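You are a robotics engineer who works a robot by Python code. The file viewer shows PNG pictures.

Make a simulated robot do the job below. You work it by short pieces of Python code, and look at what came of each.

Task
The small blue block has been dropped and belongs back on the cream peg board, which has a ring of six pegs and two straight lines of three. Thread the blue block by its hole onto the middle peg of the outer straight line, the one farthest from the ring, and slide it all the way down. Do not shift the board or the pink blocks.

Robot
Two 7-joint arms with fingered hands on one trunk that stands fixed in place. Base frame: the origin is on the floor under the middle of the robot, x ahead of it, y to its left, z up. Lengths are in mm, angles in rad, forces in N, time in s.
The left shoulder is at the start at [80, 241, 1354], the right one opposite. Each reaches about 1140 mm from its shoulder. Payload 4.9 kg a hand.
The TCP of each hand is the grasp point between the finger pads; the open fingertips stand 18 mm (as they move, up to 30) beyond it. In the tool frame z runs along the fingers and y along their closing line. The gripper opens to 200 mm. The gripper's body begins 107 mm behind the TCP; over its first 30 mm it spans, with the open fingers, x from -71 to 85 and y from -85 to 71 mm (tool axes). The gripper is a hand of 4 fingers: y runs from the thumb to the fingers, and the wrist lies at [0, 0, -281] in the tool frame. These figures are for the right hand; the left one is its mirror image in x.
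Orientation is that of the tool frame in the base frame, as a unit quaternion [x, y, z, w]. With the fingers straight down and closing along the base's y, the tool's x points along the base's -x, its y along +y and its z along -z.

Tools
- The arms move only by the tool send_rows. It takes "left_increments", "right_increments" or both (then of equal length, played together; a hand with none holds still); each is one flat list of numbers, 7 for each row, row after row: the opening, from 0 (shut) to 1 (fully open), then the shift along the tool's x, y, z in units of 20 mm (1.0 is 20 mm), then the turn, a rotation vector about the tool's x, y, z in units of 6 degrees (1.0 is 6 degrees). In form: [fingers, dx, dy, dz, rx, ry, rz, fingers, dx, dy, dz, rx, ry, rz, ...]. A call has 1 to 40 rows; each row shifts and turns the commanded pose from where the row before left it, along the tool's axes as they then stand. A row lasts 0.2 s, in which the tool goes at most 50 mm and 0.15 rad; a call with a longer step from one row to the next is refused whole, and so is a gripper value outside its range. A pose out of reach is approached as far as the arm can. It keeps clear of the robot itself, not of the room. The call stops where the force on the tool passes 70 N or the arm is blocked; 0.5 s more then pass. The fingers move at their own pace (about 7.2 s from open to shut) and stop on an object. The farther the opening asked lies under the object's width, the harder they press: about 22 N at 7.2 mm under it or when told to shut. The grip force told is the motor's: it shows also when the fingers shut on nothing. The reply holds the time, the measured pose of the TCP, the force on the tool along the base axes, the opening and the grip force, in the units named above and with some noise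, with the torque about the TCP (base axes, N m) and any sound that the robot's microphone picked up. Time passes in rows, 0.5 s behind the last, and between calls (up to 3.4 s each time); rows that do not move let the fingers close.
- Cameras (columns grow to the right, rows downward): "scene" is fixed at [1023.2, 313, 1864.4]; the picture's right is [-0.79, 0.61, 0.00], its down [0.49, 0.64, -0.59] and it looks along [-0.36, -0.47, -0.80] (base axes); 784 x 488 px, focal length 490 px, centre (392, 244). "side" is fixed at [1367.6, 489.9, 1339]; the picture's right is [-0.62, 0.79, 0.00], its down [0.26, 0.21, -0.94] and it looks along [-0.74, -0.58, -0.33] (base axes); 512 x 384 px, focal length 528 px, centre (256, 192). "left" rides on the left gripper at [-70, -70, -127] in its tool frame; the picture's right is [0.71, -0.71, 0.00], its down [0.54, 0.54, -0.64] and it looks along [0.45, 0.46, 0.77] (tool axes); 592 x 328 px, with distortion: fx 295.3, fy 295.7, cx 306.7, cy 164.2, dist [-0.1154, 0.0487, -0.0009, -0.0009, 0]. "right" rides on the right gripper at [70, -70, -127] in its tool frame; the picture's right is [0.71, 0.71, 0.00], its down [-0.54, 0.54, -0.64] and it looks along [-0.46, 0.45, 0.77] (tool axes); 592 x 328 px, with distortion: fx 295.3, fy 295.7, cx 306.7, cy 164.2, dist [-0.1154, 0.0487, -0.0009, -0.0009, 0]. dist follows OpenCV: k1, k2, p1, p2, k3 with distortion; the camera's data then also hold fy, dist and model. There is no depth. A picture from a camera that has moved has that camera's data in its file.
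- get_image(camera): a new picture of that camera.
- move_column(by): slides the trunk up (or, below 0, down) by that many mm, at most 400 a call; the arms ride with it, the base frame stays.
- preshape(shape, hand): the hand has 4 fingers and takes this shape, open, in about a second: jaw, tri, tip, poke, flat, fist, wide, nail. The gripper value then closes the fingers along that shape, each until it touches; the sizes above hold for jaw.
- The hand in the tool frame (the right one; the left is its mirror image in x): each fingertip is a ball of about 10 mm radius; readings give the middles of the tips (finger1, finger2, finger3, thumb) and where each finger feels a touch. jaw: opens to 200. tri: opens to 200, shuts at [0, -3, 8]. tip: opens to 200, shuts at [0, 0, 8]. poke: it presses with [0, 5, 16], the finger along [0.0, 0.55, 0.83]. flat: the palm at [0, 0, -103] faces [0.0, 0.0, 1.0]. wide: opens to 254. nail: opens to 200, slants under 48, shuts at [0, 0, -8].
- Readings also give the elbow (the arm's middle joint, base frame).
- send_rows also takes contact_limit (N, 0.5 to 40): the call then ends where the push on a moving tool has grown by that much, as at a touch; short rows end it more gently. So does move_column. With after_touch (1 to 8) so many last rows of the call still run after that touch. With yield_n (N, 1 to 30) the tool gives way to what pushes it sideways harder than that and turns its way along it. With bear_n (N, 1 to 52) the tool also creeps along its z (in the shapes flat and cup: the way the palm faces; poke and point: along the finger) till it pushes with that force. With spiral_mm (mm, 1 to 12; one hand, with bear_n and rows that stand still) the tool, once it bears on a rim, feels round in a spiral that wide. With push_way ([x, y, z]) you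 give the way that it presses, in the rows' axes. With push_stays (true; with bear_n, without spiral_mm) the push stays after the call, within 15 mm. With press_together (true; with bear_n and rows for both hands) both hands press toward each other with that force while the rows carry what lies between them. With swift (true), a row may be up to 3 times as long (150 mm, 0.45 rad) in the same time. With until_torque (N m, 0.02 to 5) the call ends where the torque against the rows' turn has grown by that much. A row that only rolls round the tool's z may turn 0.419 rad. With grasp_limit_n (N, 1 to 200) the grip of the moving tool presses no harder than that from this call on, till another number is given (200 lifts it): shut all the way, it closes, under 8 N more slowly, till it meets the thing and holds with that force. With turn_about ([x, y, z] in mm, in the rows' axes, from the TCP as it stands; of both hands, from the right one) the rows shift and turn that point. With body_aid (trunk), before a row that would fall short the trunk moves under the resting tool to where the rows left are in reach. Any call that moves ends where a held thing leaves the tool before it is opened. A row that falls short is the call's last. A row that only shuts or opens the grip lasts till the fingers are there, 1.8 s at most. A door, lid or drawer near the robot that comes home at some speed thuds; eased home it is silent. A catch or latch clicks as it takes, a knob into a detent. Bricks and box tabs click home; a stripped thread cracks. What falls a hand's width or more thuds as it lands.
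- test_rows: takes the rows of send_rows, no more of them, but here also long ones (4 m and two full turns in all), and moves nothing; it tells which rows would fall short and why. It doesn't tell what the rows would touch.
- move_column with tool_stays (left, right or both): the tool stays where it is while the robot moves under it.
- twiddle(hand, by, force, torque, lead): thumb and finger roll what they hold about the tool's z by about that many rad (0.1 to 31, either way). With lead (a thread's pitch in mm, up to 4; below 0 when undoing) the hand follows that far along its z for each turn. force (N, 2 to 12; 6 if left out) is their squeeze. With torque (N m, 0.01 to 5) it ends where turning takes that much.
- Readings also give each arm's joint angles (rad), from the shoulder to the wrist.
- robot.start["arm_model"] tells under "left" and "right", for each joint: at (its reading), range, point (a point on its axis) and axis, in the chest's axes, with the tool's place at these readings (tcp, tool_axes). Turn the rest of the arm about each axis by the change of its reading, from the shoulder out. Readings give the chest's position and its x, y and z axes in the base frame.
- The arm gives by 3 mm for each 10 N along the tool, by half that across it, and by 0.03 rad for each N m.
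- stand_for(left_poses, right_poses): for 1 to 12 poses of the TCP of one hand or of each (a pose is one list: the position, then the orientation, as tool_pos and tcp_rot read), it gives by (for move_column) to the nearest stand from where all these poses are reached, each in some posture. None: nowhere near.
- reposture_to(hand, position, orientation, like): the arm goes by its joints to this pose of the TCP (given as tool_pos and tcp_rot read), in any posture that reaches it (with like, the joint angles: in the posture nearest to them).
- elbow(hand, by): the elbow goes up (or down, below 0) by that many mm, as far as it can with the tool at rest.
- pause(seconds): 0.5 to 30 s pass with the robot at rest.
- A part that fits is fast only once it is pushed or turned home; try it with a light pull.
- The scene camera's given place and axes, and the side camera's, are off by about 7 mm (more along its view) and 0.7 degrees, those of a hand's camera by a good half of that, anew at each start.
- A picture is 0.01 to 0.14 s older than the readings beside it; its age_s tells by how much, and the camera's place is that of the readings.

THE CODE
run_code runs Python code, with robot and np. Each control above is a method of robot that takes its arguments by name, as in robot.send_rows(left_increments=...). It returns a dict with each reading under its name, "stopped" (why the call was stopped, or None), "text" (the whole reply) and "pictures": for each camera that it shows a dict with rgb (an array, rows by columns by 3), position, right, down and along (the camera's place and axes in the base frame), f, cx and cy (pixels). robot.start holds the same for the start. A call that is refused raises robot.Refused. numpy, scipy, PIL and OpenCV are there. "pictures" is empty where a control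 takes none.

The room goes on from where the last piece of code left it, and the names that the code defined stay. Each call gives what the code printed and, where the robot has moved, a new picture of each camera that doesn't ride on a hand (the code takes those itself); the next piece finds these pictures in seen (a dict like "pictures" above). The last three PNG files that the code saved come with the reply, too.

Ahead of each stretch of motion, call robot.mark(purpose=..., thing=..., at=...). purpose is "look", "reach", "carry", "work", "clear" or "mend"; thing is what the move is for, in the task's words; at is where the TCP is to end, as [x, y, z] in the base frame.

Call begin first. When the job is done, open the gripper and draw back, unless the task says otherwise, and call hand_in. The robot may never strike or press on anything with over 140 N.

Request:
begin()

```text
The code runs in /workdir/runs/start0.
time: 0.0
left_tool_pos: [750.2, 291.3, 1148.2]
left_tcp_rot: [0.0, 1.0, 0.0, 0.0]
left_wrist_force: [-0.3, 1.2, 0.6]
left_wrist_torque: [-0.01, -0.01, 0.01]
left_grip_width: 200.1
left_grasp_force: 0.1
left_shape: jaw
left_fingertips: [[-110.4, 0.3, 8.2], [0.3, 110.4, 8.7], [110.2, 0.5, 7.1], [0.4, -110.0, 7.3]]
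left_joint angles: [-0.602, 1.382, 1.176, 1.559, 1.784, 1.953, -2.447]
left_elbow: [466.7, 22.8, 1284.9]
right_tool_pos: [417.6, -622.3, 1166.2]
right_tcp_rot: [0.0, 1.0, 0.001, -0.001]
right_wrist_force: [-0.8, 1.3, 0.5]
right_wrist_torque: [0.02, 0.0, -0.02]
right_grip_width: 199.9
right_grasp_force: 0.0
right_shape: jaw
right_fingertips: [[109.5, -1.0, 7.4], [-0.6, 109.6, 8.2], [-108.8, -0.4, 7.6], [-0.4, -109.8, 8.2]]
right_joint angles: [-0.14, 1.761, 1.473, 2.066, 1.361, 1.566, -0.365]
right_elbow: [517.8, -219.4, 1441.0]
trunk travel left (down, up): [-372.0, 468.0]
chest position: [8.2, -1.8, 1354.3]
chest axes: [[1.0, -0.0002, -0.0052], [0.0002, 1.0, 0.0013], [0.0052, -0.0013, 1.0]]
at 0 s; pictures: scene, side
```

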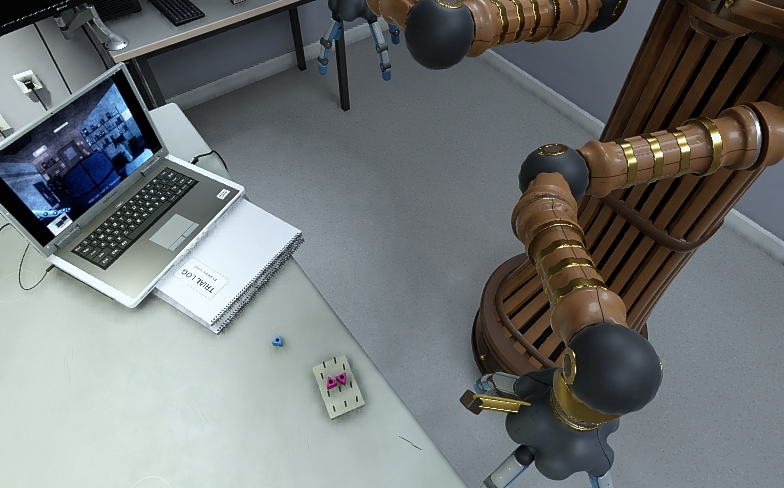

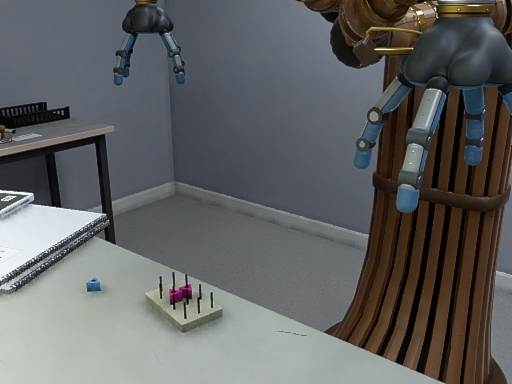

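```python
from PIL import Image
import cv2
print(robot.start.keys())
P=robot.start['pictures']
for k,v in P.items():
    print(k,{a:(b if a!='rgb' else b.shape) for a,b in v.items()})
def crop(p,box,s,name):
    im=Image.fromarray(p['rgb'] if isinstance(p,dict) else p).crop(box); im=im.resize((im.width*s,im.height*s),Image.BICUBIC); im.save(name)
crop(P['scene'],(255,320,385,430),8,'a.png')
crop(P['side'],(70,255,240,345),6,'b.png')
r=robot.get_image(camera='left')
print(r.keys())
L=r['pictures']['left']
Image.fromarray(L['rgb']).resize((1184,656),Image.BICUBIC).save('c.png')
print({a:(b if a!='rgb' else b.shape) for a,b in L.items()})
print(robot.start['arm_model'])
```

```text
dict_keys(['stopped', 'text', 'time', 'left_tool_pos', 'left_tcp_rot', 'left_wrist_force', 'left_wrist_torque', 'left_grip_width', 'left_grasp_force', 'left_shape', 'left_fingertips', 'left_joint angles', 'left_elbow', 'right_tool_pos', 'right_tcp_rot', 'right_wrist_force', 'right_wrist_torque', 'right_grip_width', 'right_grasp_force', 'right_shape', 'right_fingertips', 'right_joint angles', 'right_elbow', 'trunk travel left (down, up)', 'chest position', 'chest axes', 'pictures', 'arm_model'])
scene {'position': array([1023.2,  313. , 1864.4]), 'right': array([-0.7945,  0.6073,  0.    ]), 'down': array([ 0.4882,  0.6387, -0.5947]), 'along': array([-0.3612, -0.4725, -0.8039]), 'f': 490.1, 'cx': 392.0, 'cy': 244.0, 'age_s': 0.043, 'rgb': (488, 784, 3)}
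right {'position': array([ 348.3, -690. , 1290.7]), 'right': array([-7.068e-01,  7.074e-01,  4.000e-04]), 'down': array([0.5419, 0.5411, 0.6432]), 'along': array([ 0.4547,  0.4548, -0.7658]), 'f': 295.3, 'cx': 306.7, 'cy': 164.2, 'fy': 295.7, 'dist': array([-0.1154,  0.0487, -0.0009, -0.0009,  0.    ]), 'model': 'radial', 'age_s': 0.037, 'rgb': (328, 592, 3)}
left {'position': array([ 821.1,  221.3, 1275.3]), 'right': array([-0.7079, -0.7063, -0.0012]), 'down': array([-0.5408,  0.5408,  0.6443]), 'along': array([-0.4545,  0.4567, -0.7648]), 'f': 295.3, 'cx': 306.7, 'cy': 164.2, 'fy': 295.7, 'dist': array([-0.1154,  0.0487, -0.0009, -0.0009,  0.    ]), 'model': 'radial', 'age_s': 0.053, 'rgb': (328, 592, 3)}
side {'position': array([1367.6,  489.9, 1339. ]), 'right': array([-0.618 ,  0.7862,  0.    ]), 'down': array([ 0.2622,  0.2061, -0.9427]), 'along': array([-0.7412, -0.5826, -0.3335]), 'f': 527.5, 'cx': 256.0, 'cy': 192.0, 'age_s': 0.049, 'rgb': (384, 512, 3)}
dict_keys(['stopped', 'text', 'taken', 'pictures'])
{'position': array([ 821.1,  221.3, 1275.3]), 'right': array([-0.7079, -0.7063, -0.0012]), 'down': array([-0.5408,  0.5408,  0.6443]), 'along': array([-0.4545,  0.4567, -0.7648]), 'f': 295.3, 'cx': 306.7, 'cy': 164.2, 'fy': 295.7, 'dist': array([-0.1154,  0.0487, -0.0009, -0.0009,  0.    ]), 'model': 'radial', 'age_s': 0.053, 'rgb': (328, 592, 3)}
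{'left': {'at': [-0.60179, 1.3816, 1.17653, 1.55771, 1.7839, 1.95302, -2.4473], 'range': [[-1.8675, 1.8675], [-1.15192, 2.16421], [-2.56563, 2.56563], [0.03491, 2.56563], [-2.86234, 2.86234], [-2.00713, 2.00713], [-3.00197, 3.00197]], 'point': [[72.4, 242.9, 110.5], [73.0, 242.7, 0.2], [181.7, 168.1, -24.4], [459.5, 23.8, -66.0], [570.8, 94.6, -24.0], [736.6, 294.9, 81.8], [737.3, 294.7, 11.8]], 'axis': [[-0.0052, 0.0013, 1.0], [-0.5661, -0.8243, -0.0018], [-0.8106, 0.5562, 0.1831], [-0.079, -0.4137, 0.907], [-0.5908, -0.7134, -0.3769], [-0.7681, 0.6403, -0.008], [-0.0089, 0.0019, 1.0]], 'slides': [False, False, False, False, False, False, False], 'tcp': [739.1, 294.3, -198.9], 'tool_axes': [[-1.0, 0.0006, -0.0089], [0.0006, 1.0, -0.0019], [0.0089, -0.0019, -1.0]]}, 'right': {'at': [-0.14032, 1.76139, 1.47306, 2.06682, 1.36101, 1.56608, -0.36442], 'range': [[-1.8675, 1.8675], [-1.15192, 2.16421], [-2.56563, 2.56563], [0.03491, 2.56563], [-2.86234, 2.86234], [-2.00713, 2.00713], [-3.00197, 3.00197]], 'point': [[72.4, -239.0, 111.2], [73.0, -239.2, 0.8], [203.3, -220.7, 26.9], [512.3, -218.6, 91.8], [503.0, -356.4, 99.9], [402.9, -618.7, 98.1], [403.6, -618.8, 28.1]], 'axis': [[0.0052, -0.0013, -1.0], [0.1398, -0.9902, 0.002], [0.9712, 0.1375, 0.1943], [0.2054, -0.0715, -0.9761], [-0.3564, -0.9343, -0.0066], [0.9343, -0.3565, 0.0094], [0.0094, -0.0017, -1.0]], 'slides': [False, False, False, False, False, False, False], 'tcp': [405.6, -619.2, -182.6], 'tool_axes': [[-1.0, 0.0, -0.0094], [0.0, 1.0, -0.0017], [0.0094, -0.0017, -1.0]]}}
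at 0 s; pictures: a.png, b.png, c.png
```

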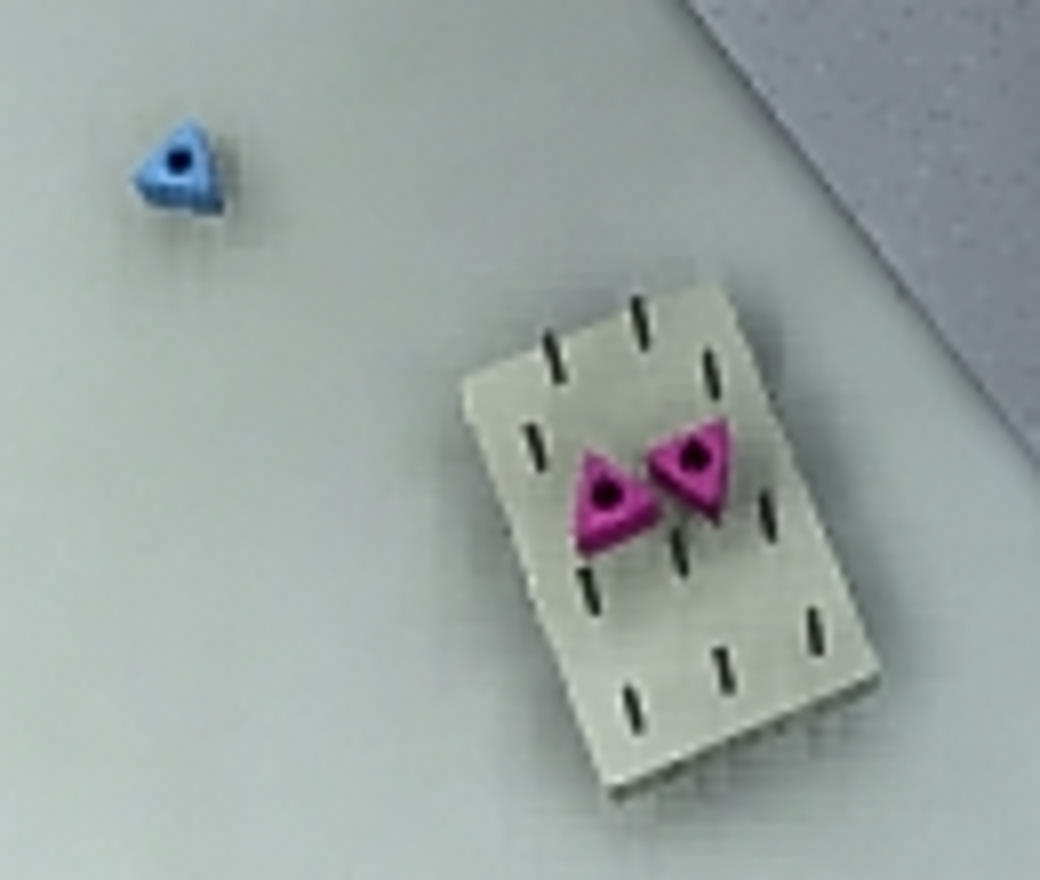

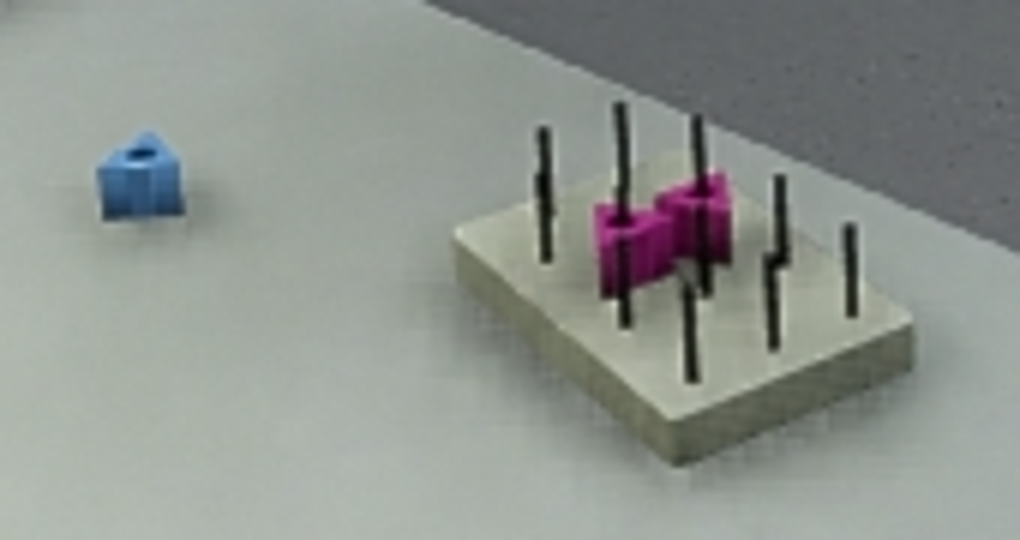

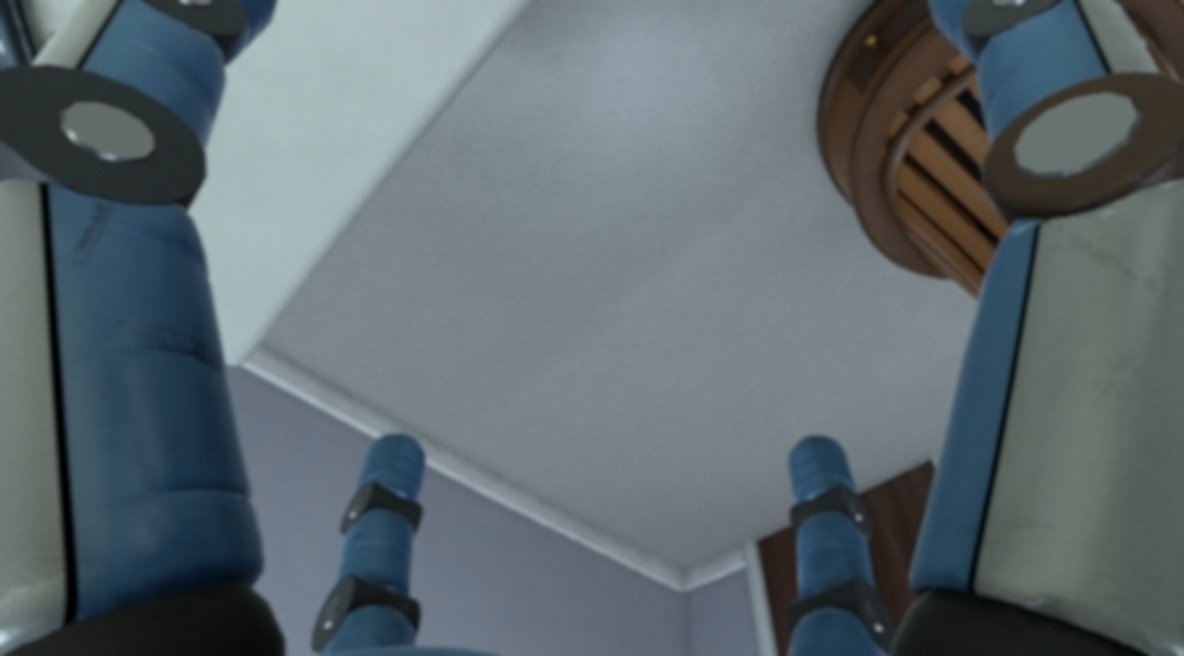

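```python
from scipy.spatial.transform import Rotation as Rot
def avg(cam,n=8):
    ps=[robot.get_image(camera=cam)['pictures'][cam] for _ in range(n)]
    p=dict(ps[-1]); p['f32']=np.mean([q['rgb'].astype(float) for q in ps],0); p['rgb']=np.clip(p['f32']+.5,0,255).astype(np.uint8)
    for k in('position','right','down','along'): p[k]=np.mean([q[k] for q in ps],0)
    return p
def ray(p,uv):
    if 'dist' in p:
        K=np.array([[p['f'],0,p['cx']],[0,p['fy'],p['cy']],[0,0,1]])
        x,y=cv2.undistortPointsIter(np.array([[uv]],float),K,np.array(p['dist']),None,None,(3,100,1e-9))[0,0]
    else:
        x,y=(uv[0]-p['cx'])/p['f'],(uv[1]-p['cy'])/p['f']
    d=p['along']+x*p['right']+y*p['down']; return np.array(p['position'],float),d/np.linalg.norm(d)
def proj(p,X):
    X=np.atleast_2d(X)-p['position']; z=X@p['along']; x=X@p['right']/z; y=X@p['down']/z
    if 'dist' in p:
        k1,k2,p1,p2,k3=p['dist']; r2=x*x+y*y; g=1+k1*r2+k2*r2**2
        x,y=x*g+2*p1*x*y+p2*(r2+2*x*x), y*g+p1*(r2+2*y*y)+2*p2*x*y
    return np.c_[p['cx']+p['f']*x,p['cy']+p.get('fy',p['f'])*y]
def tri(*rs):
    A=np.zeros((3,3));b=np.zeros(3)
    for o,d in rs:
        M=np.eye(3)-np.outer(d,d);A+=M;b+=M@o
    X=np.linalg.solve(A,b); return X,[np.linalg.norm(np.cross(X-o,d)) for o,d in rs]
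def onz(p,uv,z):
    o,d=ray(p,uv); return o+d*(z-o[2])/d[2]
S0=avg('scene'); D0=avg('side')
crop(S0,(255,320,385,430),8,'a.png')
crop(D0,(70,255,240,345),7,'b.png')
sa=lambda x,y:(255+x/8-.5,320+y/8-.5)
sb=lambda x,y:(70+x/6-.5,255+y/6-.5)
pairs={'hole':((179,160),(142,153)),'c_near':((612,790),(676,420)),'c_right':((880,668),(914,318)),'c_left':((462,382),(453,233)),
'o1b':((637,731),(693,380)),'o2b':((728,692),(773,348)),'o3b':((818,652),(852,316)),
'o1t':((628,688),(689,283)),'o2t':((720,648),(770,255)),'o3t':((812,608),(850,224)),'pk1':((606,493),(621,218)),'pk2':((695,457),(698,190))}
np.set_printoptions(precision=2,suppress=True,linewidth=150)
for k,(a,b) in pairs.items():
    X,e=tri(ray(S0,sa(*a)),ray(D0,sb(*b))); print(k,X,np.round(e,1))
```

```text
hole [ 938.92 -186.52  922.04] [4.1 4.1]
c_near [938.63  17.9  921.98] [3.5 3.5]
c_right [871.81  32.58 922.06] [3.1 3.1]
c_left [912.61 -90.79 919.98] [3.8 3.8]
o1b [926.27  10.63 923.56] [3.8 3.8]
o2b [904.03  15.68 923.09] [3.5 3.5]
o3b [881.43  20.69 922.78] [3.3 3.3]
o1t [924.84   9.23 948.54] [4. 4.]
o2t [902.49  13.94 947.23] [3.8 3.8]
o3t [879.96  19.15 947.15] [3.7 3.7]
pk1 [902.24 -37.53 938.64] [3.5 3.5]
pk2 [880.21 -32.29 938.45] [3.1 3.1]
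at 0 s; pictures: a.png, b.png
```

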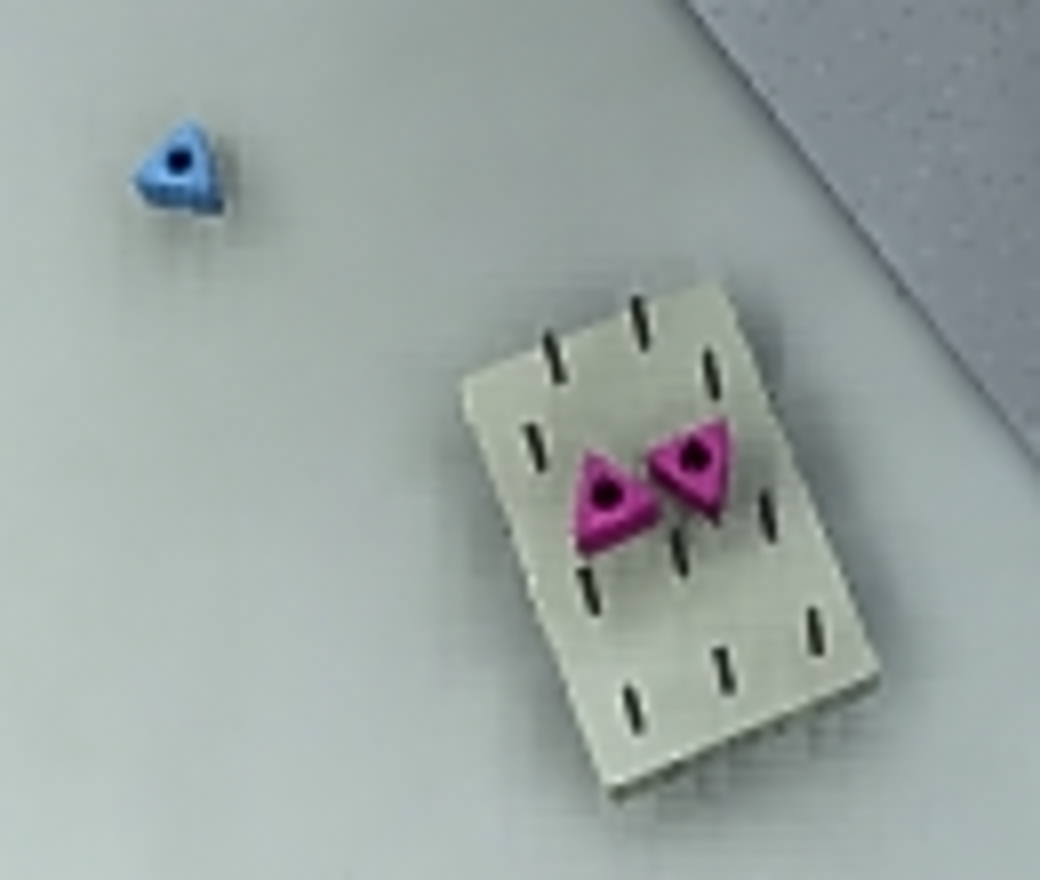

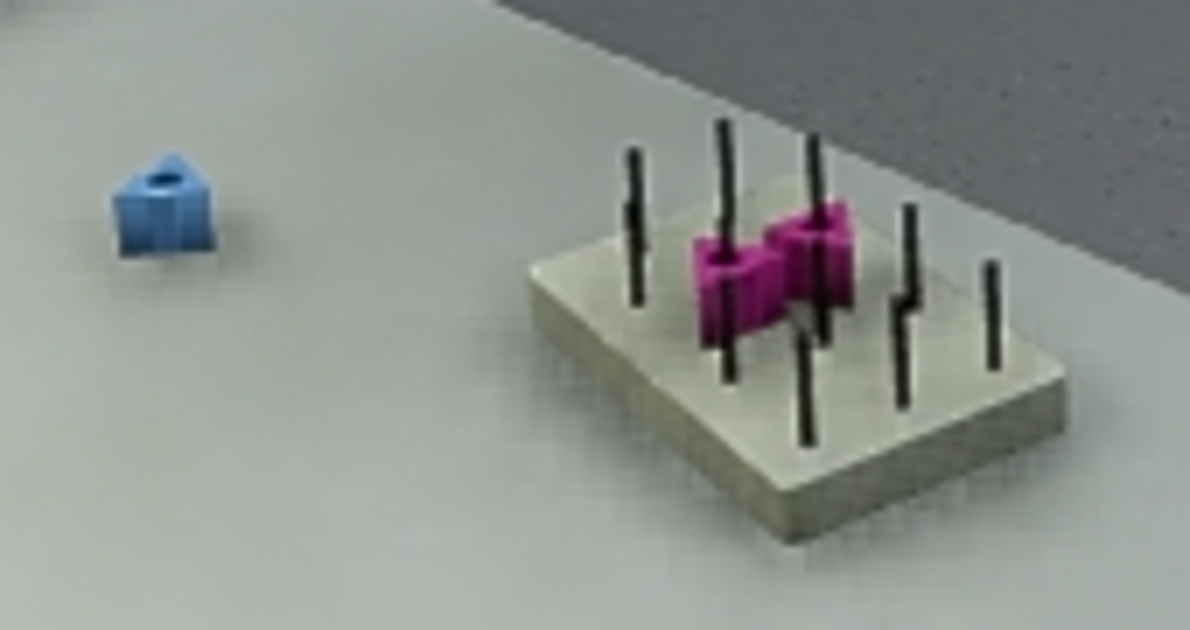

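```python
st=robot.start
def tips(r,h):
    return np.array(r[h+'_tool_pos'])+Rot.from_quat(r[h+'_tcp_rot']).apply(np.array(r[h+'_fingertips']))
def ov(p,box,s,pts,col=(255,0,0),rad=None):
    im=np.array(Image.fromarray(p['rgb']).crop(box).resize(((box[2]-box[0])*s,(box[3]-box[1])*s),Image.BICUBIC))
    if pts is not None:
      for X in np.atleast_2d(pts):
        u=(proj(p,X)[0]+.5-np.array(box[:2]))*s
        rr=3 if rad is None else int(rad*p['f']/((X-p['position'])@p['along'])*s)
        cv2.circle(im,(int(round(u[0])),int(round(u[1]))),rr,col,1,cv2.LINE_AA)
    return im
TL,TR=tips(st,'left'),tips(st,'right')
print(proj(S0,TR),proj(D0,TR),proj(S0,TL),proj(D0,TL),sep='\n')
Image.fromarray(np.hstack([ov(S0,(305,0,410,90),6,TR,rad=10),ov(D0,(100,10,200,100),6,TR,rad=10)])).save('a.png')
Image.fromarray(ov(D0,(340,120,512,225),6,TL,rad=10)).save('b.png')
Image.fromarray(ov(S0,(450,350,640,488),5,TL,rad=10)).save('c.png')
for uv in [(193,120),(135,176),(213,190),(179,160)]: print(onz(S0,sa(*uv),922))
for uv in [(293,258),(466,486),(303,235),(217,333)]: print('edge/notebook',onz(S0,uv,908))
```

```text
[[391.83  40.02]
 [383.35  76.2 ]
 [320.48  70.77]
 [333.12  36.27]]
[[178.17  72.8 ]
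 [177.16  80.42]
 [115.47  81.27]
 [122.41  74.08]]
[[479.45 498.2 ]
 [599.68 515.53]
 [587.79 398.12]
 [482.57 384.36]]
[[404.9  205.05]
 [542.21 199.27]
 [471.12 159.03]
 [360.32 162.89]]
[ 933.2  -197.59  922.  ]
[ 953.17 -192.74  922.  ]
[ 938.99 -176.94  922.  ]
[ 941.81 -189.77  922.  ]
edge/notebook [ 805.6  -359.17  908.  ]
edge/notebook [813.98 255.99 908.  ]
edge/notebook [ 750.76 -404.03  908.  ]
edge/notebook [1034.89 -288.35  908.  ]
at 0 s; pictures: a.png, b.png, c.png
```

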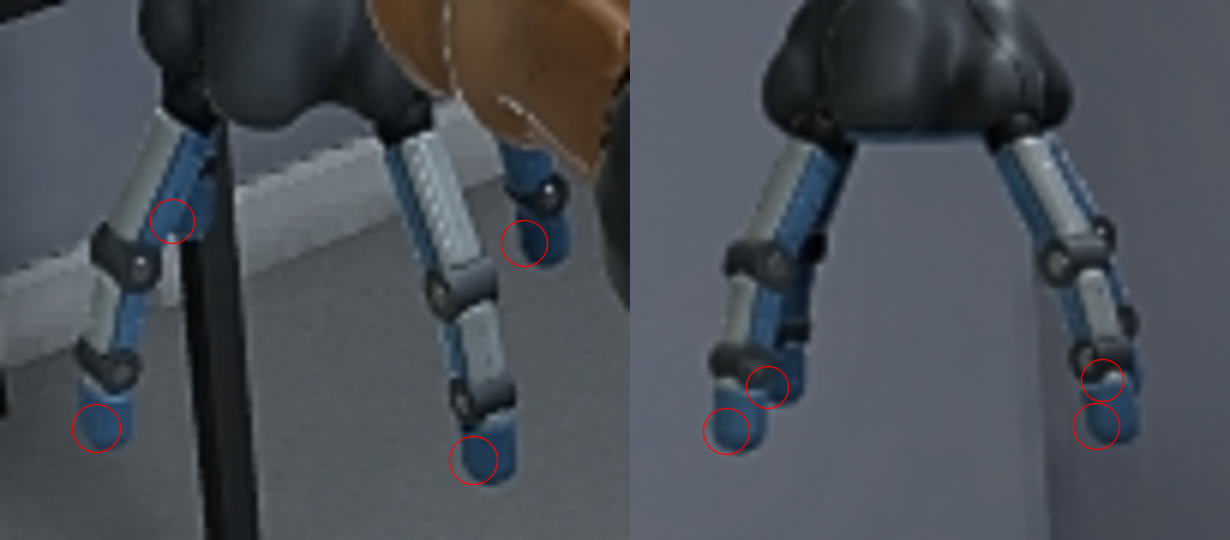

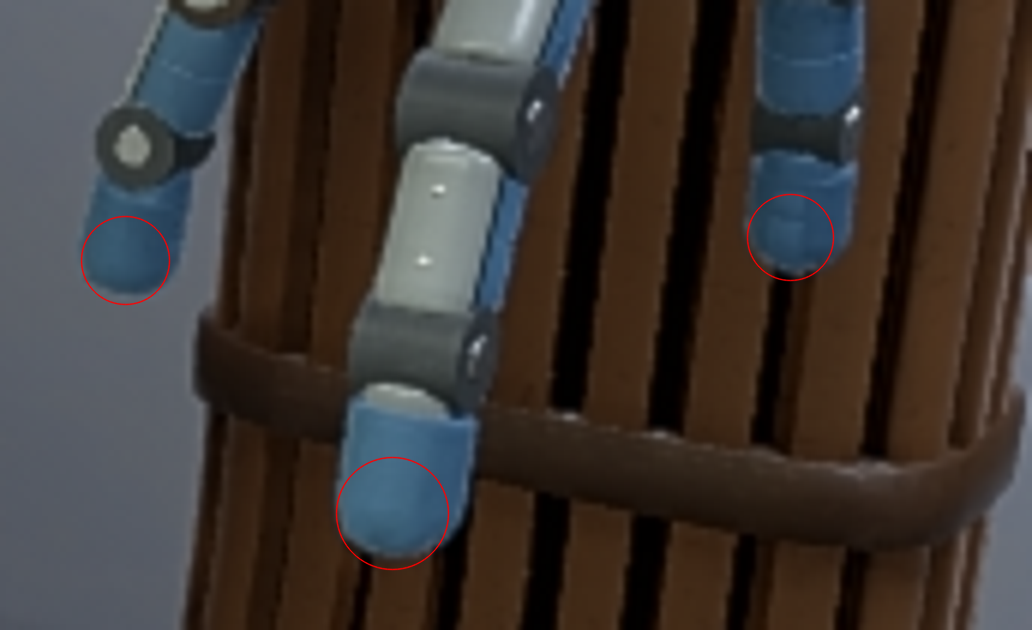

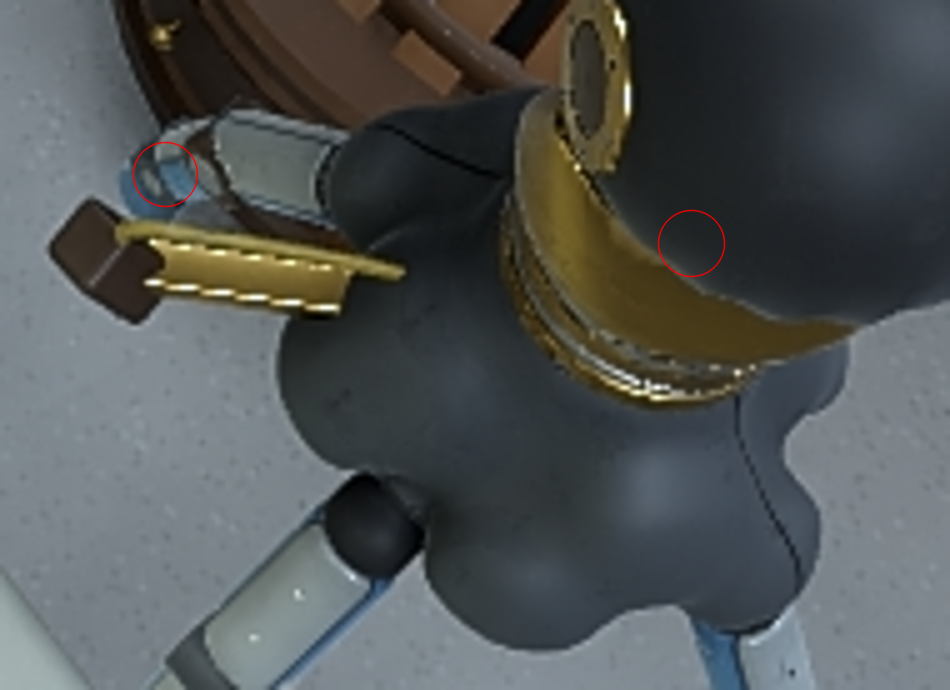

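```python
from scipy.optimize import least_squares
def adj(p,x):
    q=dict(p); R=Rot.from_rotvec(x[3:6]); q['position']=p['position']+x[:3]
    for k in('right','down','along'): q[k]=R.apply(p[k])
    return q
c=lambda box,s,x,y:(box[0]+x/s-.5,box[1]+y/s-.5)
obsS=[(TR[0],c((305,0),6,544,244)),(TR[1],c((305,0),6,489,462)),(TR[2],c((305,0),6,106,427)),(TR[3],c((305,0),6,186,219)),(TL[3],c((450,350),5,152,185))]
obsD=[(TR[1],c((100,10),6,1113-630,421)),(TR[2],c((100,10),6,739-630,427)),(TR[3],c((100,10),6,779-630,383)),(TL[0],c((340,120),6,402,498)),(TL[2],c((340,120),6,799,228)),(TL[3],c((340,120),6,131,249))]
keys=list(pairs); X0=np.array([tri(ray(S0,sa(*pairs[k][0])),ray(D0,sb(*pairs[k][1])))[0] for k in keys])
def res(x):
    s,d=adj(S0,x[:6]),adj(D0,x[6:12]); X=x[12:].reshape(-1,3); r=[]
    for Y,u in obsS: r+=list((proj(s,Y)[0]-u)/.6)
    for Y,u in obsD: r+=list((proj(d,Y)[0]-u)/.6)
    for k,Y in zip(keys,X):
        r+=list((proj(s,Y)[0]-sa(*pairs[k][0]))/.4)+list((proj(d,Y)[0]-sb(*pairs[k][1]))/.4)
    r+=list(x[:3]/5)+list(x[6:9]/5)+list(x[3:6]/.008)+list(x[9:12]/.008)
    return np.array(r)
o=least_squares(res,np.r_[np.zeros(12),X0.ravel()],x_scale='jac')
print(o.x[:3],np.degrees(o.x[3:6]),o.x[6:9],np.degrees(o.x[9:12]),o.cost)
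xS,xD=o.x[:6],o.x[6:12]
PT=dict(zip(keys,o.x[12:].reshape(-1,3)))
for k in keys: print(k,PT[k])
S1,D1=adj(S0,xS),adj(D0,xD)
for uv in [(193,120),(135,176),(213,190)]:
    v=onz(S1,sa(*uv),PT['hole'][2])-PT['hole']; print(v,np.degrees(np.arctan2(v[1],v[0])))
for uv in [(113,196),(213,190),(173,154)]:
    v=onz(D1,c((70,255),7,*uv),PT['hole'][2])-PT['hole']; print(v,np.degrees(np.arctan2(v[1],v[0])))
R0=Rot.from_quat([0,1,0,0])
def ori(yaw,tilt): return Rot.from_euler('z',yaw,degrees=True)*Rot.from_euler('y',-tilt,degrees=True)*R0
for t in (0,5,10,15):
  for yaw in (-45,15):
    print(t,yaw,robot.stand_for(right_poses=[list(PT['hole']+[0,0,4])+list(ori(yaw,t).as_quat()),list(PT['o2t']+[0,0,40])+list(ori(17,t).as_quat())])['text'])
crop(S0,(265,330,291,354),30,'a.png');crop(D0,(80,272,108,298),30,'b.png')
Image.fromarray(P['right']['rgb']).resize((1184,656),Image.BICUBIC).save('c.png')
```

```text
[-3.25  1.05 -1.97] [0.13 0.31 0.69] [ 2.75  2.17 -1.27] [-0.04 -0.05  0.2 ] 7.492686522596577
hole [ 938.89 -188.19  917.11]
c_near [935.89  15.44 914.99]
c_right [868.06  29.39 914.74]
c_left [911.09 -93.3  914.02]
o1b [923.45   8.12 916.63]
o2b [900.91  12.86 916.04]
o3b [877.96  17.62 915.62]
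o1t [922.12   6.85 942.01]
o2t [899.44  11.28 940.58]
o3t [876.57  16.23 940.4 ]
pk1 [899.98 -40.26 932.4 ]
pk2 [877.67 -35.34 932.1 ]
[-8.13 -8.52  0.  ] -133.66542438540841
[11.83 -3.37  0.  ] -15.92211365834895
[-2.58 12.24  0.  ] 101.9133916777496
[12.27 -2.18  0.  ] -10.073311421990569
[-3.69 13.55  0.  ] 105.24484021848816
[-8.34 -8.24  0.  ] -135.36947133012941
0 -45 by: None
0 15 by: None
5 -45 by: None
5 15 by: None
10 -45 by: None
10 15 by: -100.0
15 -45 by: -100.0
15 15 by: -100.0
at 0 s; pictures: scene, side, a.png, b.png, c.png
```

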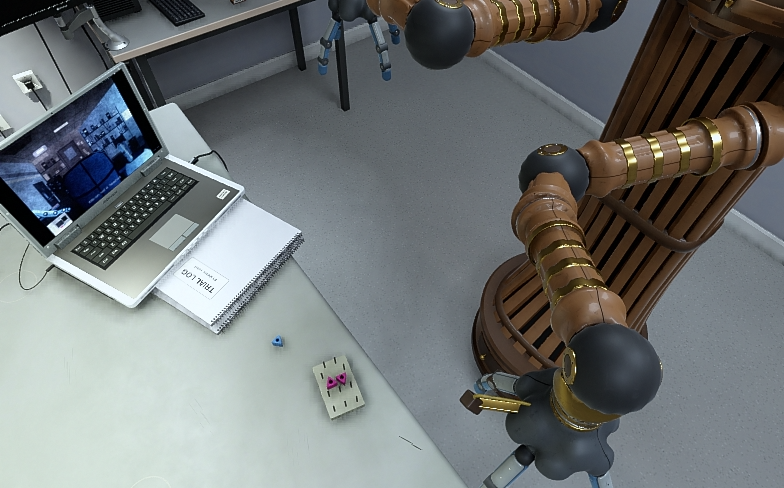

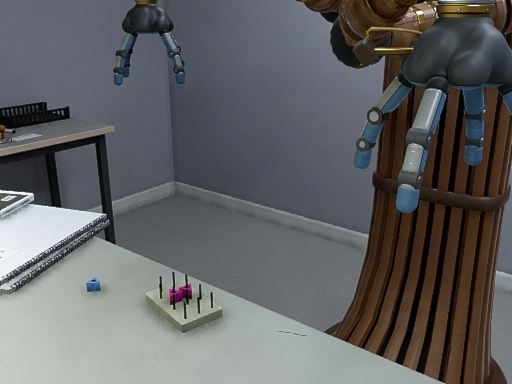

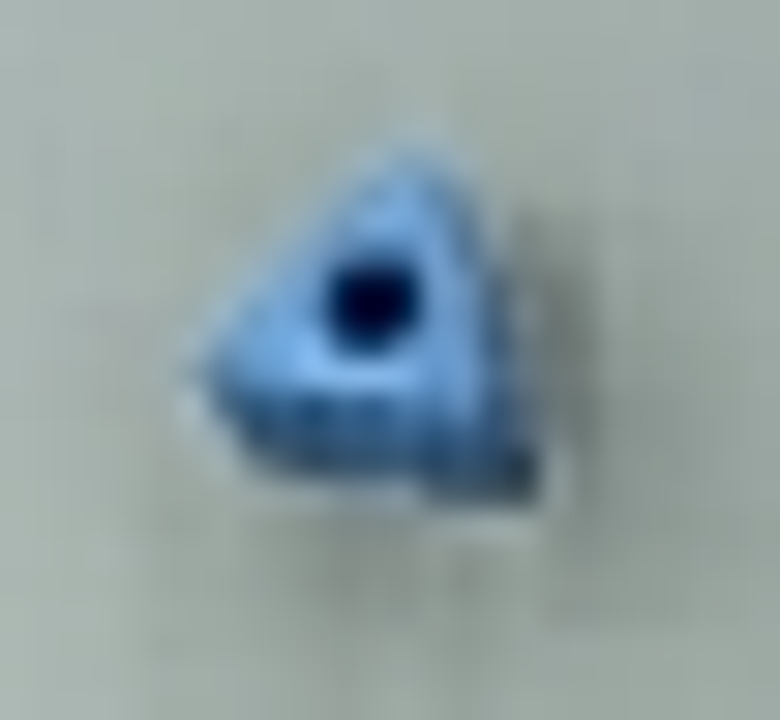

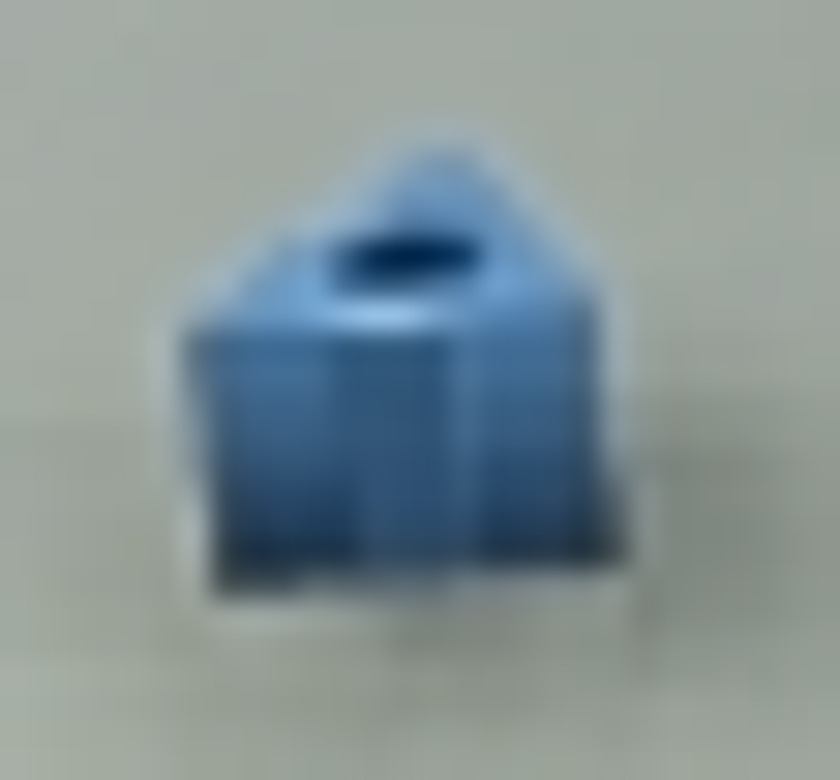

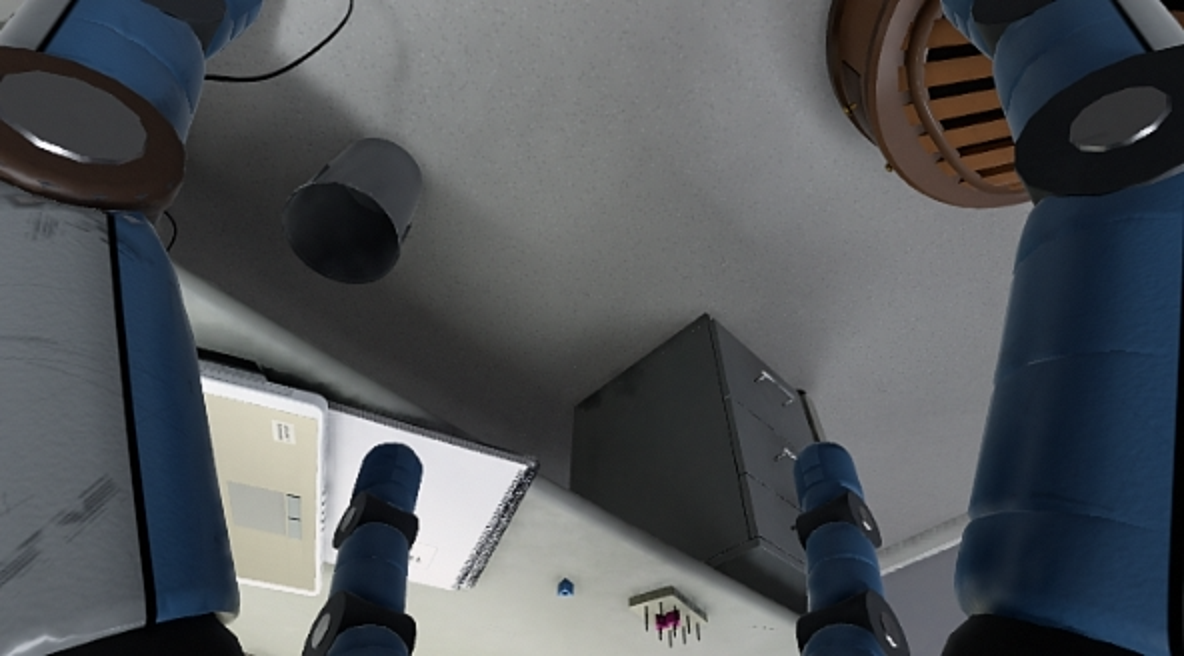

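```python
from scipy.spatial.transform import Slerp
def rows_from(p0,R0_,poses,grips):
    out=[];p=np.array(p0,float);R=R0_
    if np.isscalar(grips): grips=[grips]*len(poses)
    for (q,Q),g in zip(poses,grips):
        d=R.inv().apply(np.array(q)-p)/20; w=np.degrees((R.inv()*Q).as_rotvec())/6
        out+=[float(g)]+[float(v) for v in d]+[float(v) for v in w]; p=np.array(q,float);R=Q
    return out
def ease(n,a=.25):
    t=(np.arange(n)+.5)/n; v=np.minimum(1,np.minimum(t,1-t)/a); s=np.cumsum(v); return s/s[-1]
def bez(ctrl,Ra,Rb,n,a=.25,rs=(0,1)):
    from math import comb
    ctrl=np.array(ctrl,float);m=len(ctrl)-1
    t=np.linspace(0,1,500);C=sum(comb(m,i)*(t**i*(1-t)**(m-i))[:,None]*ctrl[i] for i in range(m+1))
    Ls=np.r_[0,np.cumsum(np.linalg.norm(np.diff(C,axis=0),axis=1))]; Ls/=max(Ls[-1],1e-9)
    sl=Slerp([0,1],Rot.concatenate([Ra,Rb]))
    return [(np.array([np.interp(s,Ls,C[:,i]) for i in range(3)]),sl(np.clip((s-rs[0])/(rs[1]-rs[0]),0,1))) for s in ease(n,a)]
p0=np.array(st['right_tool_pos']);Rs=Rot.from_quat(st['right_tcp_rot'])
for t in (12,15,18,21,25):
    Rg=ori(15,t); g=PT['hole']+[0,0,-3]-8*Rg.apply([0,0,1]); pg=PT['o2t']-8*Rg.apply([0,0,1])
    poses=bez([p0,[800,-330,1166],g+[0,0,80]],Rs,Rg,24)+[(g+[0,0,40],Rg),(g,Rg),(g+[0,0,60],Rg),((g+pg)/2+[0,0,60],Rg),(pg+[0,0,40],Rg),(pg+[0,0,15],Rg),(pg+[0,0,-15],Rg)]
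    r=robot.test_rows(right_increments=rows_from(p0,Rs,poses,.2)); print(t,r['text'])
```

```text
12 right hand would fall short: row 29 (row 29: the arm would meet the other arm; short by 23.0 mm and 0.0 rad; another posture of the arm reaches the last pose; with body_aid the robot looks for a place from which the rows are in reach)
right fingertips at the last pose, as now bent (base frame): [[796.0, -16.0, 903.0], [871.0, 117.0, 926.0], [1002.0, 39.0, 949.0], [927.0, -94.0, 926.0]]
15 right hand would fall short: row 29 (row 29: the arm would meet the other arm; short by 35.0 mm and 0.0 rad; another posture of the arm reaches the last pose; with body_aid the robot looks for a place from which the rows are in reach)
right fingertips at the last pose, as now bent (base frame): [[797.0, -16.0, 897.0], [870.0, 117.0, 925.0], [1000.0, 39.0, 954.0], [927.0, -94.0, 926.0]]
18 right hand would fall short: row 29, 31 (row 29: the arm would meet the other arm; short by 45.0 mm and 0.0 rad; another posture of the arm reaches the last pose; with body_aid the robot looks for a place from which the rows are in reach)
right fingertips at the last pose, as now bent (base frame): [[798.0, -15.0, 892.0], [870.0, 117.0, 925.0], [998.0, 39.0, 959.0], [927.0, -94.0, 926.0]]
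21 right hand would fall short: row 29, 31 (row 29: the arm would meet the other arm; short by 35.0 mm and 0.0 rad; another posture of the arm reaches the last pose; with body_aid the robot looks for a place from which the rows are in reach)
right fingertips at the last pose, as now bent (base frame): [[800.0, -14.0, 887.0], [870.0, 118.0, 926.0], [996.0, 39.0, 966.0], [927.0, -94.0, 926.0]]
25 right hand would fall short: row 29, 31 (row 29: the arm would meet the other arm; short by 23.0 mm and 0.0 rad; another posture of the arm reaches the last pose; with body_aid the robot looks for a place from which the rows are in reach)
right fingertips at the last pose, as now bent (base frame): [[804.0, -14.0, 879.0], [871.0, 117.0, 925.0], [994.0, 37.0, 972.0], [928.0, -95.0, 926.0]]
at 0 s; pictures: scene, side
```

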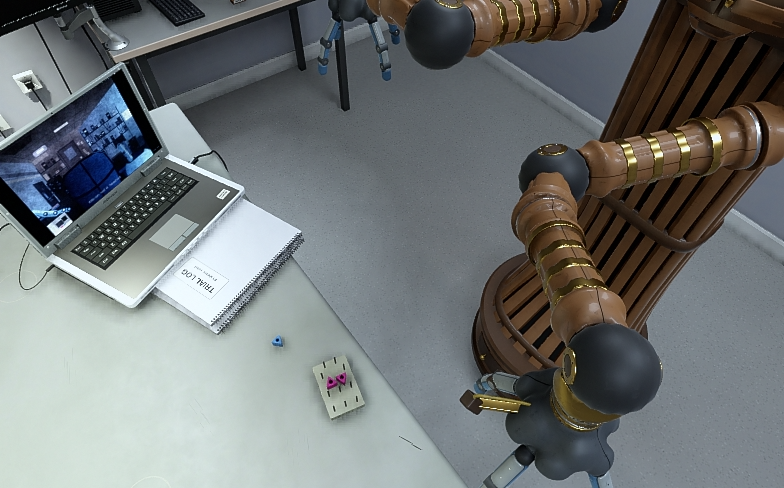

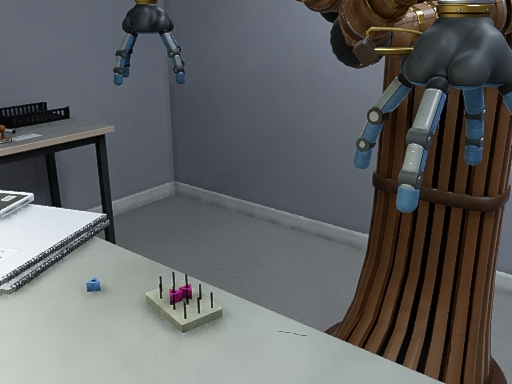

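```python
pl0=np.array(st['left_tool_pos']);Rl=Rot.from_quat(st['left_tcp_rot'])
for t in (10,12,15):
  for dl in ([0,80,0],[-20,130,0],[-40,180,0]):
    Rg=ori(15,t); g=PT['hole']+[0,0,-3]-8*Rg.apply([0,0,1]); pg=PT['o2t']-8*Rg.apply([0,0,1])
    poses=bez([p0,[800,-330,1166],g+[0,0,80]],Rs,Rg,24)+[(g+[0,0,40],Rg),(g,Rg),(g+[0,0,40],Rg)]+[(g+(pg-g)*s+[0,0,50],Rg) for s in(.2,.4,.6,.8)]+[(pg+[0,0,40],Rg),(pg+[0,0,15],Rg),(pg+[0,0,-15],Rg),(pg+[8,8,-20],Rg)]
    lp=bez([pl0,pl0+dl],Rl,Rl,24); lp+=[lp[-1]]*(len(poses)-24)
    r=robot.test_rows(right_increments=rows_from(p0,Rs,poses,.2),left_increments=rows_from(pl0,Rl,lp,1.)); print(t,dl,r['text'].split('\n')[:2])
```

```text
10 [0, 80, 0] ['right hand would fall short: row 33 (row 33: the arm would meet the other arm; short by 25.0 mm and 0.0 rad; another posture of the arm reaches the last pose; with body_aid the robot looks for a place from which the rows are in reach)', 'left fingertips at the last pose, as now bent (base frame): [[860.0, 372.0, 1141.0], [750.0, 482.0, 1141.0], [640.0, 372.0, 1141.0], [750.0, 262.0, 1141.0]]']
10 [-20, 130, 0] ['right hand would fall short: row 29, 30, 31, 32 (row 29: the arm would meet the other arm; short by 20.0 mm and 0.0 rad; another posture of the arm reaches the last pose; with body_aid the robot looks for a place from which the rows are in reach)', 'left fingertips at the last pose, as now bent (base frame): [[840.0, 422.0, 1141.0], [730.0, 532.0, 1141.0], [620.0, 422.0, 1141.0], [730.0, 312.0, 1141.0]]']
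10 [-40, 180, 0] ['right hand would fall short: row 31 (row 31: the arm would meet the other arm; short by 17.0 mm and 0.0 rad; another posture of the arm reaches the last pose; with body_aid the robot looks for a place from which the rows are in reach)', 'left fingertips at the last pose, as now bent (base frame): [[820.0, 472.0, 1141.0], [710.0, 582.0, 1141.0], [600.0, 473.0, 1141.0], [710.0, 362.0, 1141.0]]']
12 [0, 80, 0] ['right hand would fall short: row 34 (row 34: the arm would meet the other arm; short by 29.0 mm and 0.0 rad; another posture of the arm reaches the last pose; with body_aid the robot looks for a place from which the rows are in reach)', 'left fingertips at the last pose, as now bent (base frame): [[860.0, 372.0, 1141.0], [750.0, 482.0, 1141.0], [640.0, 372.0, 1141.0], [750.0, 262.0, 1141.0]]']
12 [-20, 130, 0] ['right hand would fall short: row 35 (row 35: the arm would meet the other arm; short by 9.0 mm and 0.0 rad; another posture of the arm reaches the last pose; with body_aid the robot looks for a place from which the rows are in reach)', 'left fingertips at the last pose, as now bent (base frame): [[840.0, 422.0, 1141.0], [730.0, 532.0, 1141.0], [620.0, 422.0, 1141.0], [730.0, 312.0, 1141.0]]']
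12 [-40, 180, 0] ['right hand would fall short: row 31 (row 31: the arm would meet the other arm; short by 38.0 mm and 0.0 rad; another posture of the arm reaches the last pose; with body_aid the robot looks for a place from which the rows are in reach)', 'left fingertips at the last pose, as now bent (base frame): [[820.0, 472.0, 1141.0], [710.0, 582.0, 1141.0], [600.0, 473.0, 1141.0], [710.0, 362.0, 1141.0]]']
15 [0, 80, 0] ['every row is in reach', 'left fingertips at the last pose, as now bent (base frame): [[860.0, 372.0, 1141.0], [750.0, 482.0, 1141.0], [640.0, 372.0, 1141.0], [750.0, 262.0, 1141.0]]']
15 [-20, 130, 0] ['right hand would fall short: row 33 (row 33: the arm would meet the other arm; short by 13.0 mm and 0.0 rad; another posture of the arm reaches the last pose; with body_aid the robot looks for a place from which the rows are in reach)', 'left fingertips at the last pose, as now bent (base frame): [[840.0, 422.0, 1141.0], [730.0, 532.0, 1141.0], [620.0, 422.0, 1141.0], [730.0, 312.0, 1141.0]]']
15 [-40, 180, 0] ['right hand would fall short: row 30 (row 30: the arm would meet the other arm; short by 24.0 mm and 0.0 rad; another posture of the arm reaches the last pose; with body_aid the robot looks for a place from which the rows are in reach)', 'left fingertips at the last pose, as now bent (base frame): [[820.0, 472.0, 1141.0], [710.0, 582.0, 1141.0], [600.0, 473.0, 1141.0], [710.0, 362.0, 1141.0]]']
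at 0 s; pictures: scene, side
```

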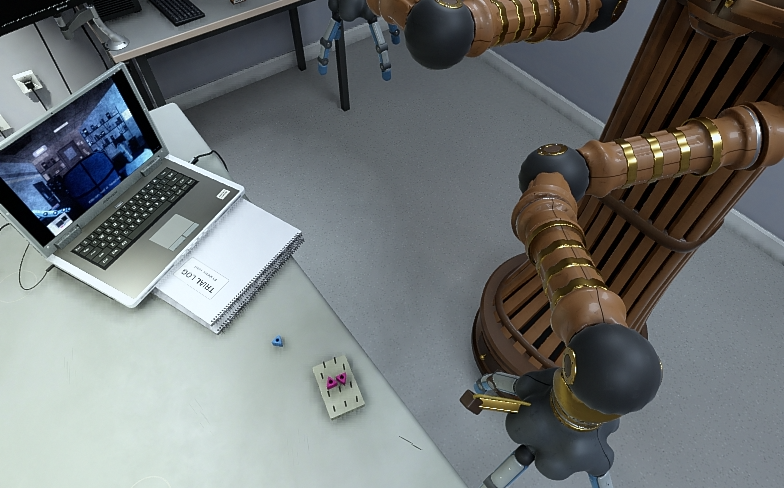

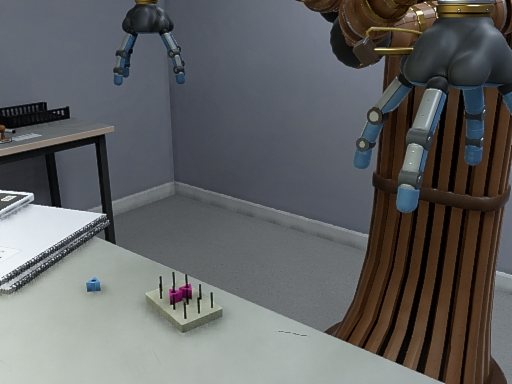

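```python
for t in (12,15):
  for dl in ([0,0,0],[0,0,0],[0,200,0],[-30,250,0],[-60,300,0],[-100,380,0],[-200,480,0]):
    Rg=ori(15,t); g=PT['hole']+[0,0,-3]-8*Rg.apply([0,0,1]); pg=PT['o2t']-8*Rg.apply([0,0,1])
    poses=bez([p0,[800,-330,1166],g+[0,0,80]],Rs,Rg,24)+[(g+[0,0,40],Rg),(g,Rg),(g+[0,0,40],Rg)]+[(g+(pg-g)*s+[0,0,50],Rg) for s in(.2,.4,.6,.8)]+[(pg+[0,0,40],Rg),(pg+[0,0,15],Rg),(pg+[0,0,-15],Rg),(pg+[8,8,-20],Rg)]
    lp=bez([pl0,pl0+dl],Rl,Rl,24); lp+=[lp[-1]]*(len(poses)-24)
    r=robot.test_rows(right_increments=rows_from(p0,Rs,poses,.2),left_increments=rows_from(pl0,Rl,lp,1.)); print(t,dl,[s[:130] for s in r['text'].split('\n') if 'fingertips' not in s])
print(r.keys())
```

```text
12 [0, 0, 0] ['right hand would fall short: row 32, 35 (row 32: the arm would meet the other arm; short by 28.0 mm and 0.0 rad; another posture o']
12 [0, 0, 0] ['right hand would fall short: row 32, 35 (row 32: the arm would meet the other arm; short by 28.0 mm and 0.0 rad; another posture o']
12 [0, 200, 0] ['every row is in reach']
12 [-30, 250, 0] ['every row is in reach']
12 [-60, 300, 0] ['every row is in reach']
12 [-100, 380, 0] ['every row is in reach']
12 [-200, 480, 0] ['every row is in reach']
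15 [0, 0, 0] ['right hand would fall short: row 32 (row 32: the arm would meet the other arm; short by 21.0 mm and 0.0 rad; another posture of th']
15 [0, 0, 0] ['right hand would fall short: row 32 (row 32: the arm would meet the other arm; short by 21.0 mm and 0.0 rad; another posture of th']
15 [0, 200, 0] ['every row is in reach']
15 [-30, 250, 0] ['every row is in reach']
15 [-60, 300, 0] ['every row is in reach']
15 [-100, 380, 0] ['every row is in reach']
15 [-200, 480, 0] ['every row is in reach']
dict_keys(['stopped', 'text', 'every row is in reach', 'left fingertips at the last pose, as now bent (base frame)', 'right fingertips at the last pose, as now bent (base frame)', 'pictures'])
at 0 s; pictures: scene, side
```

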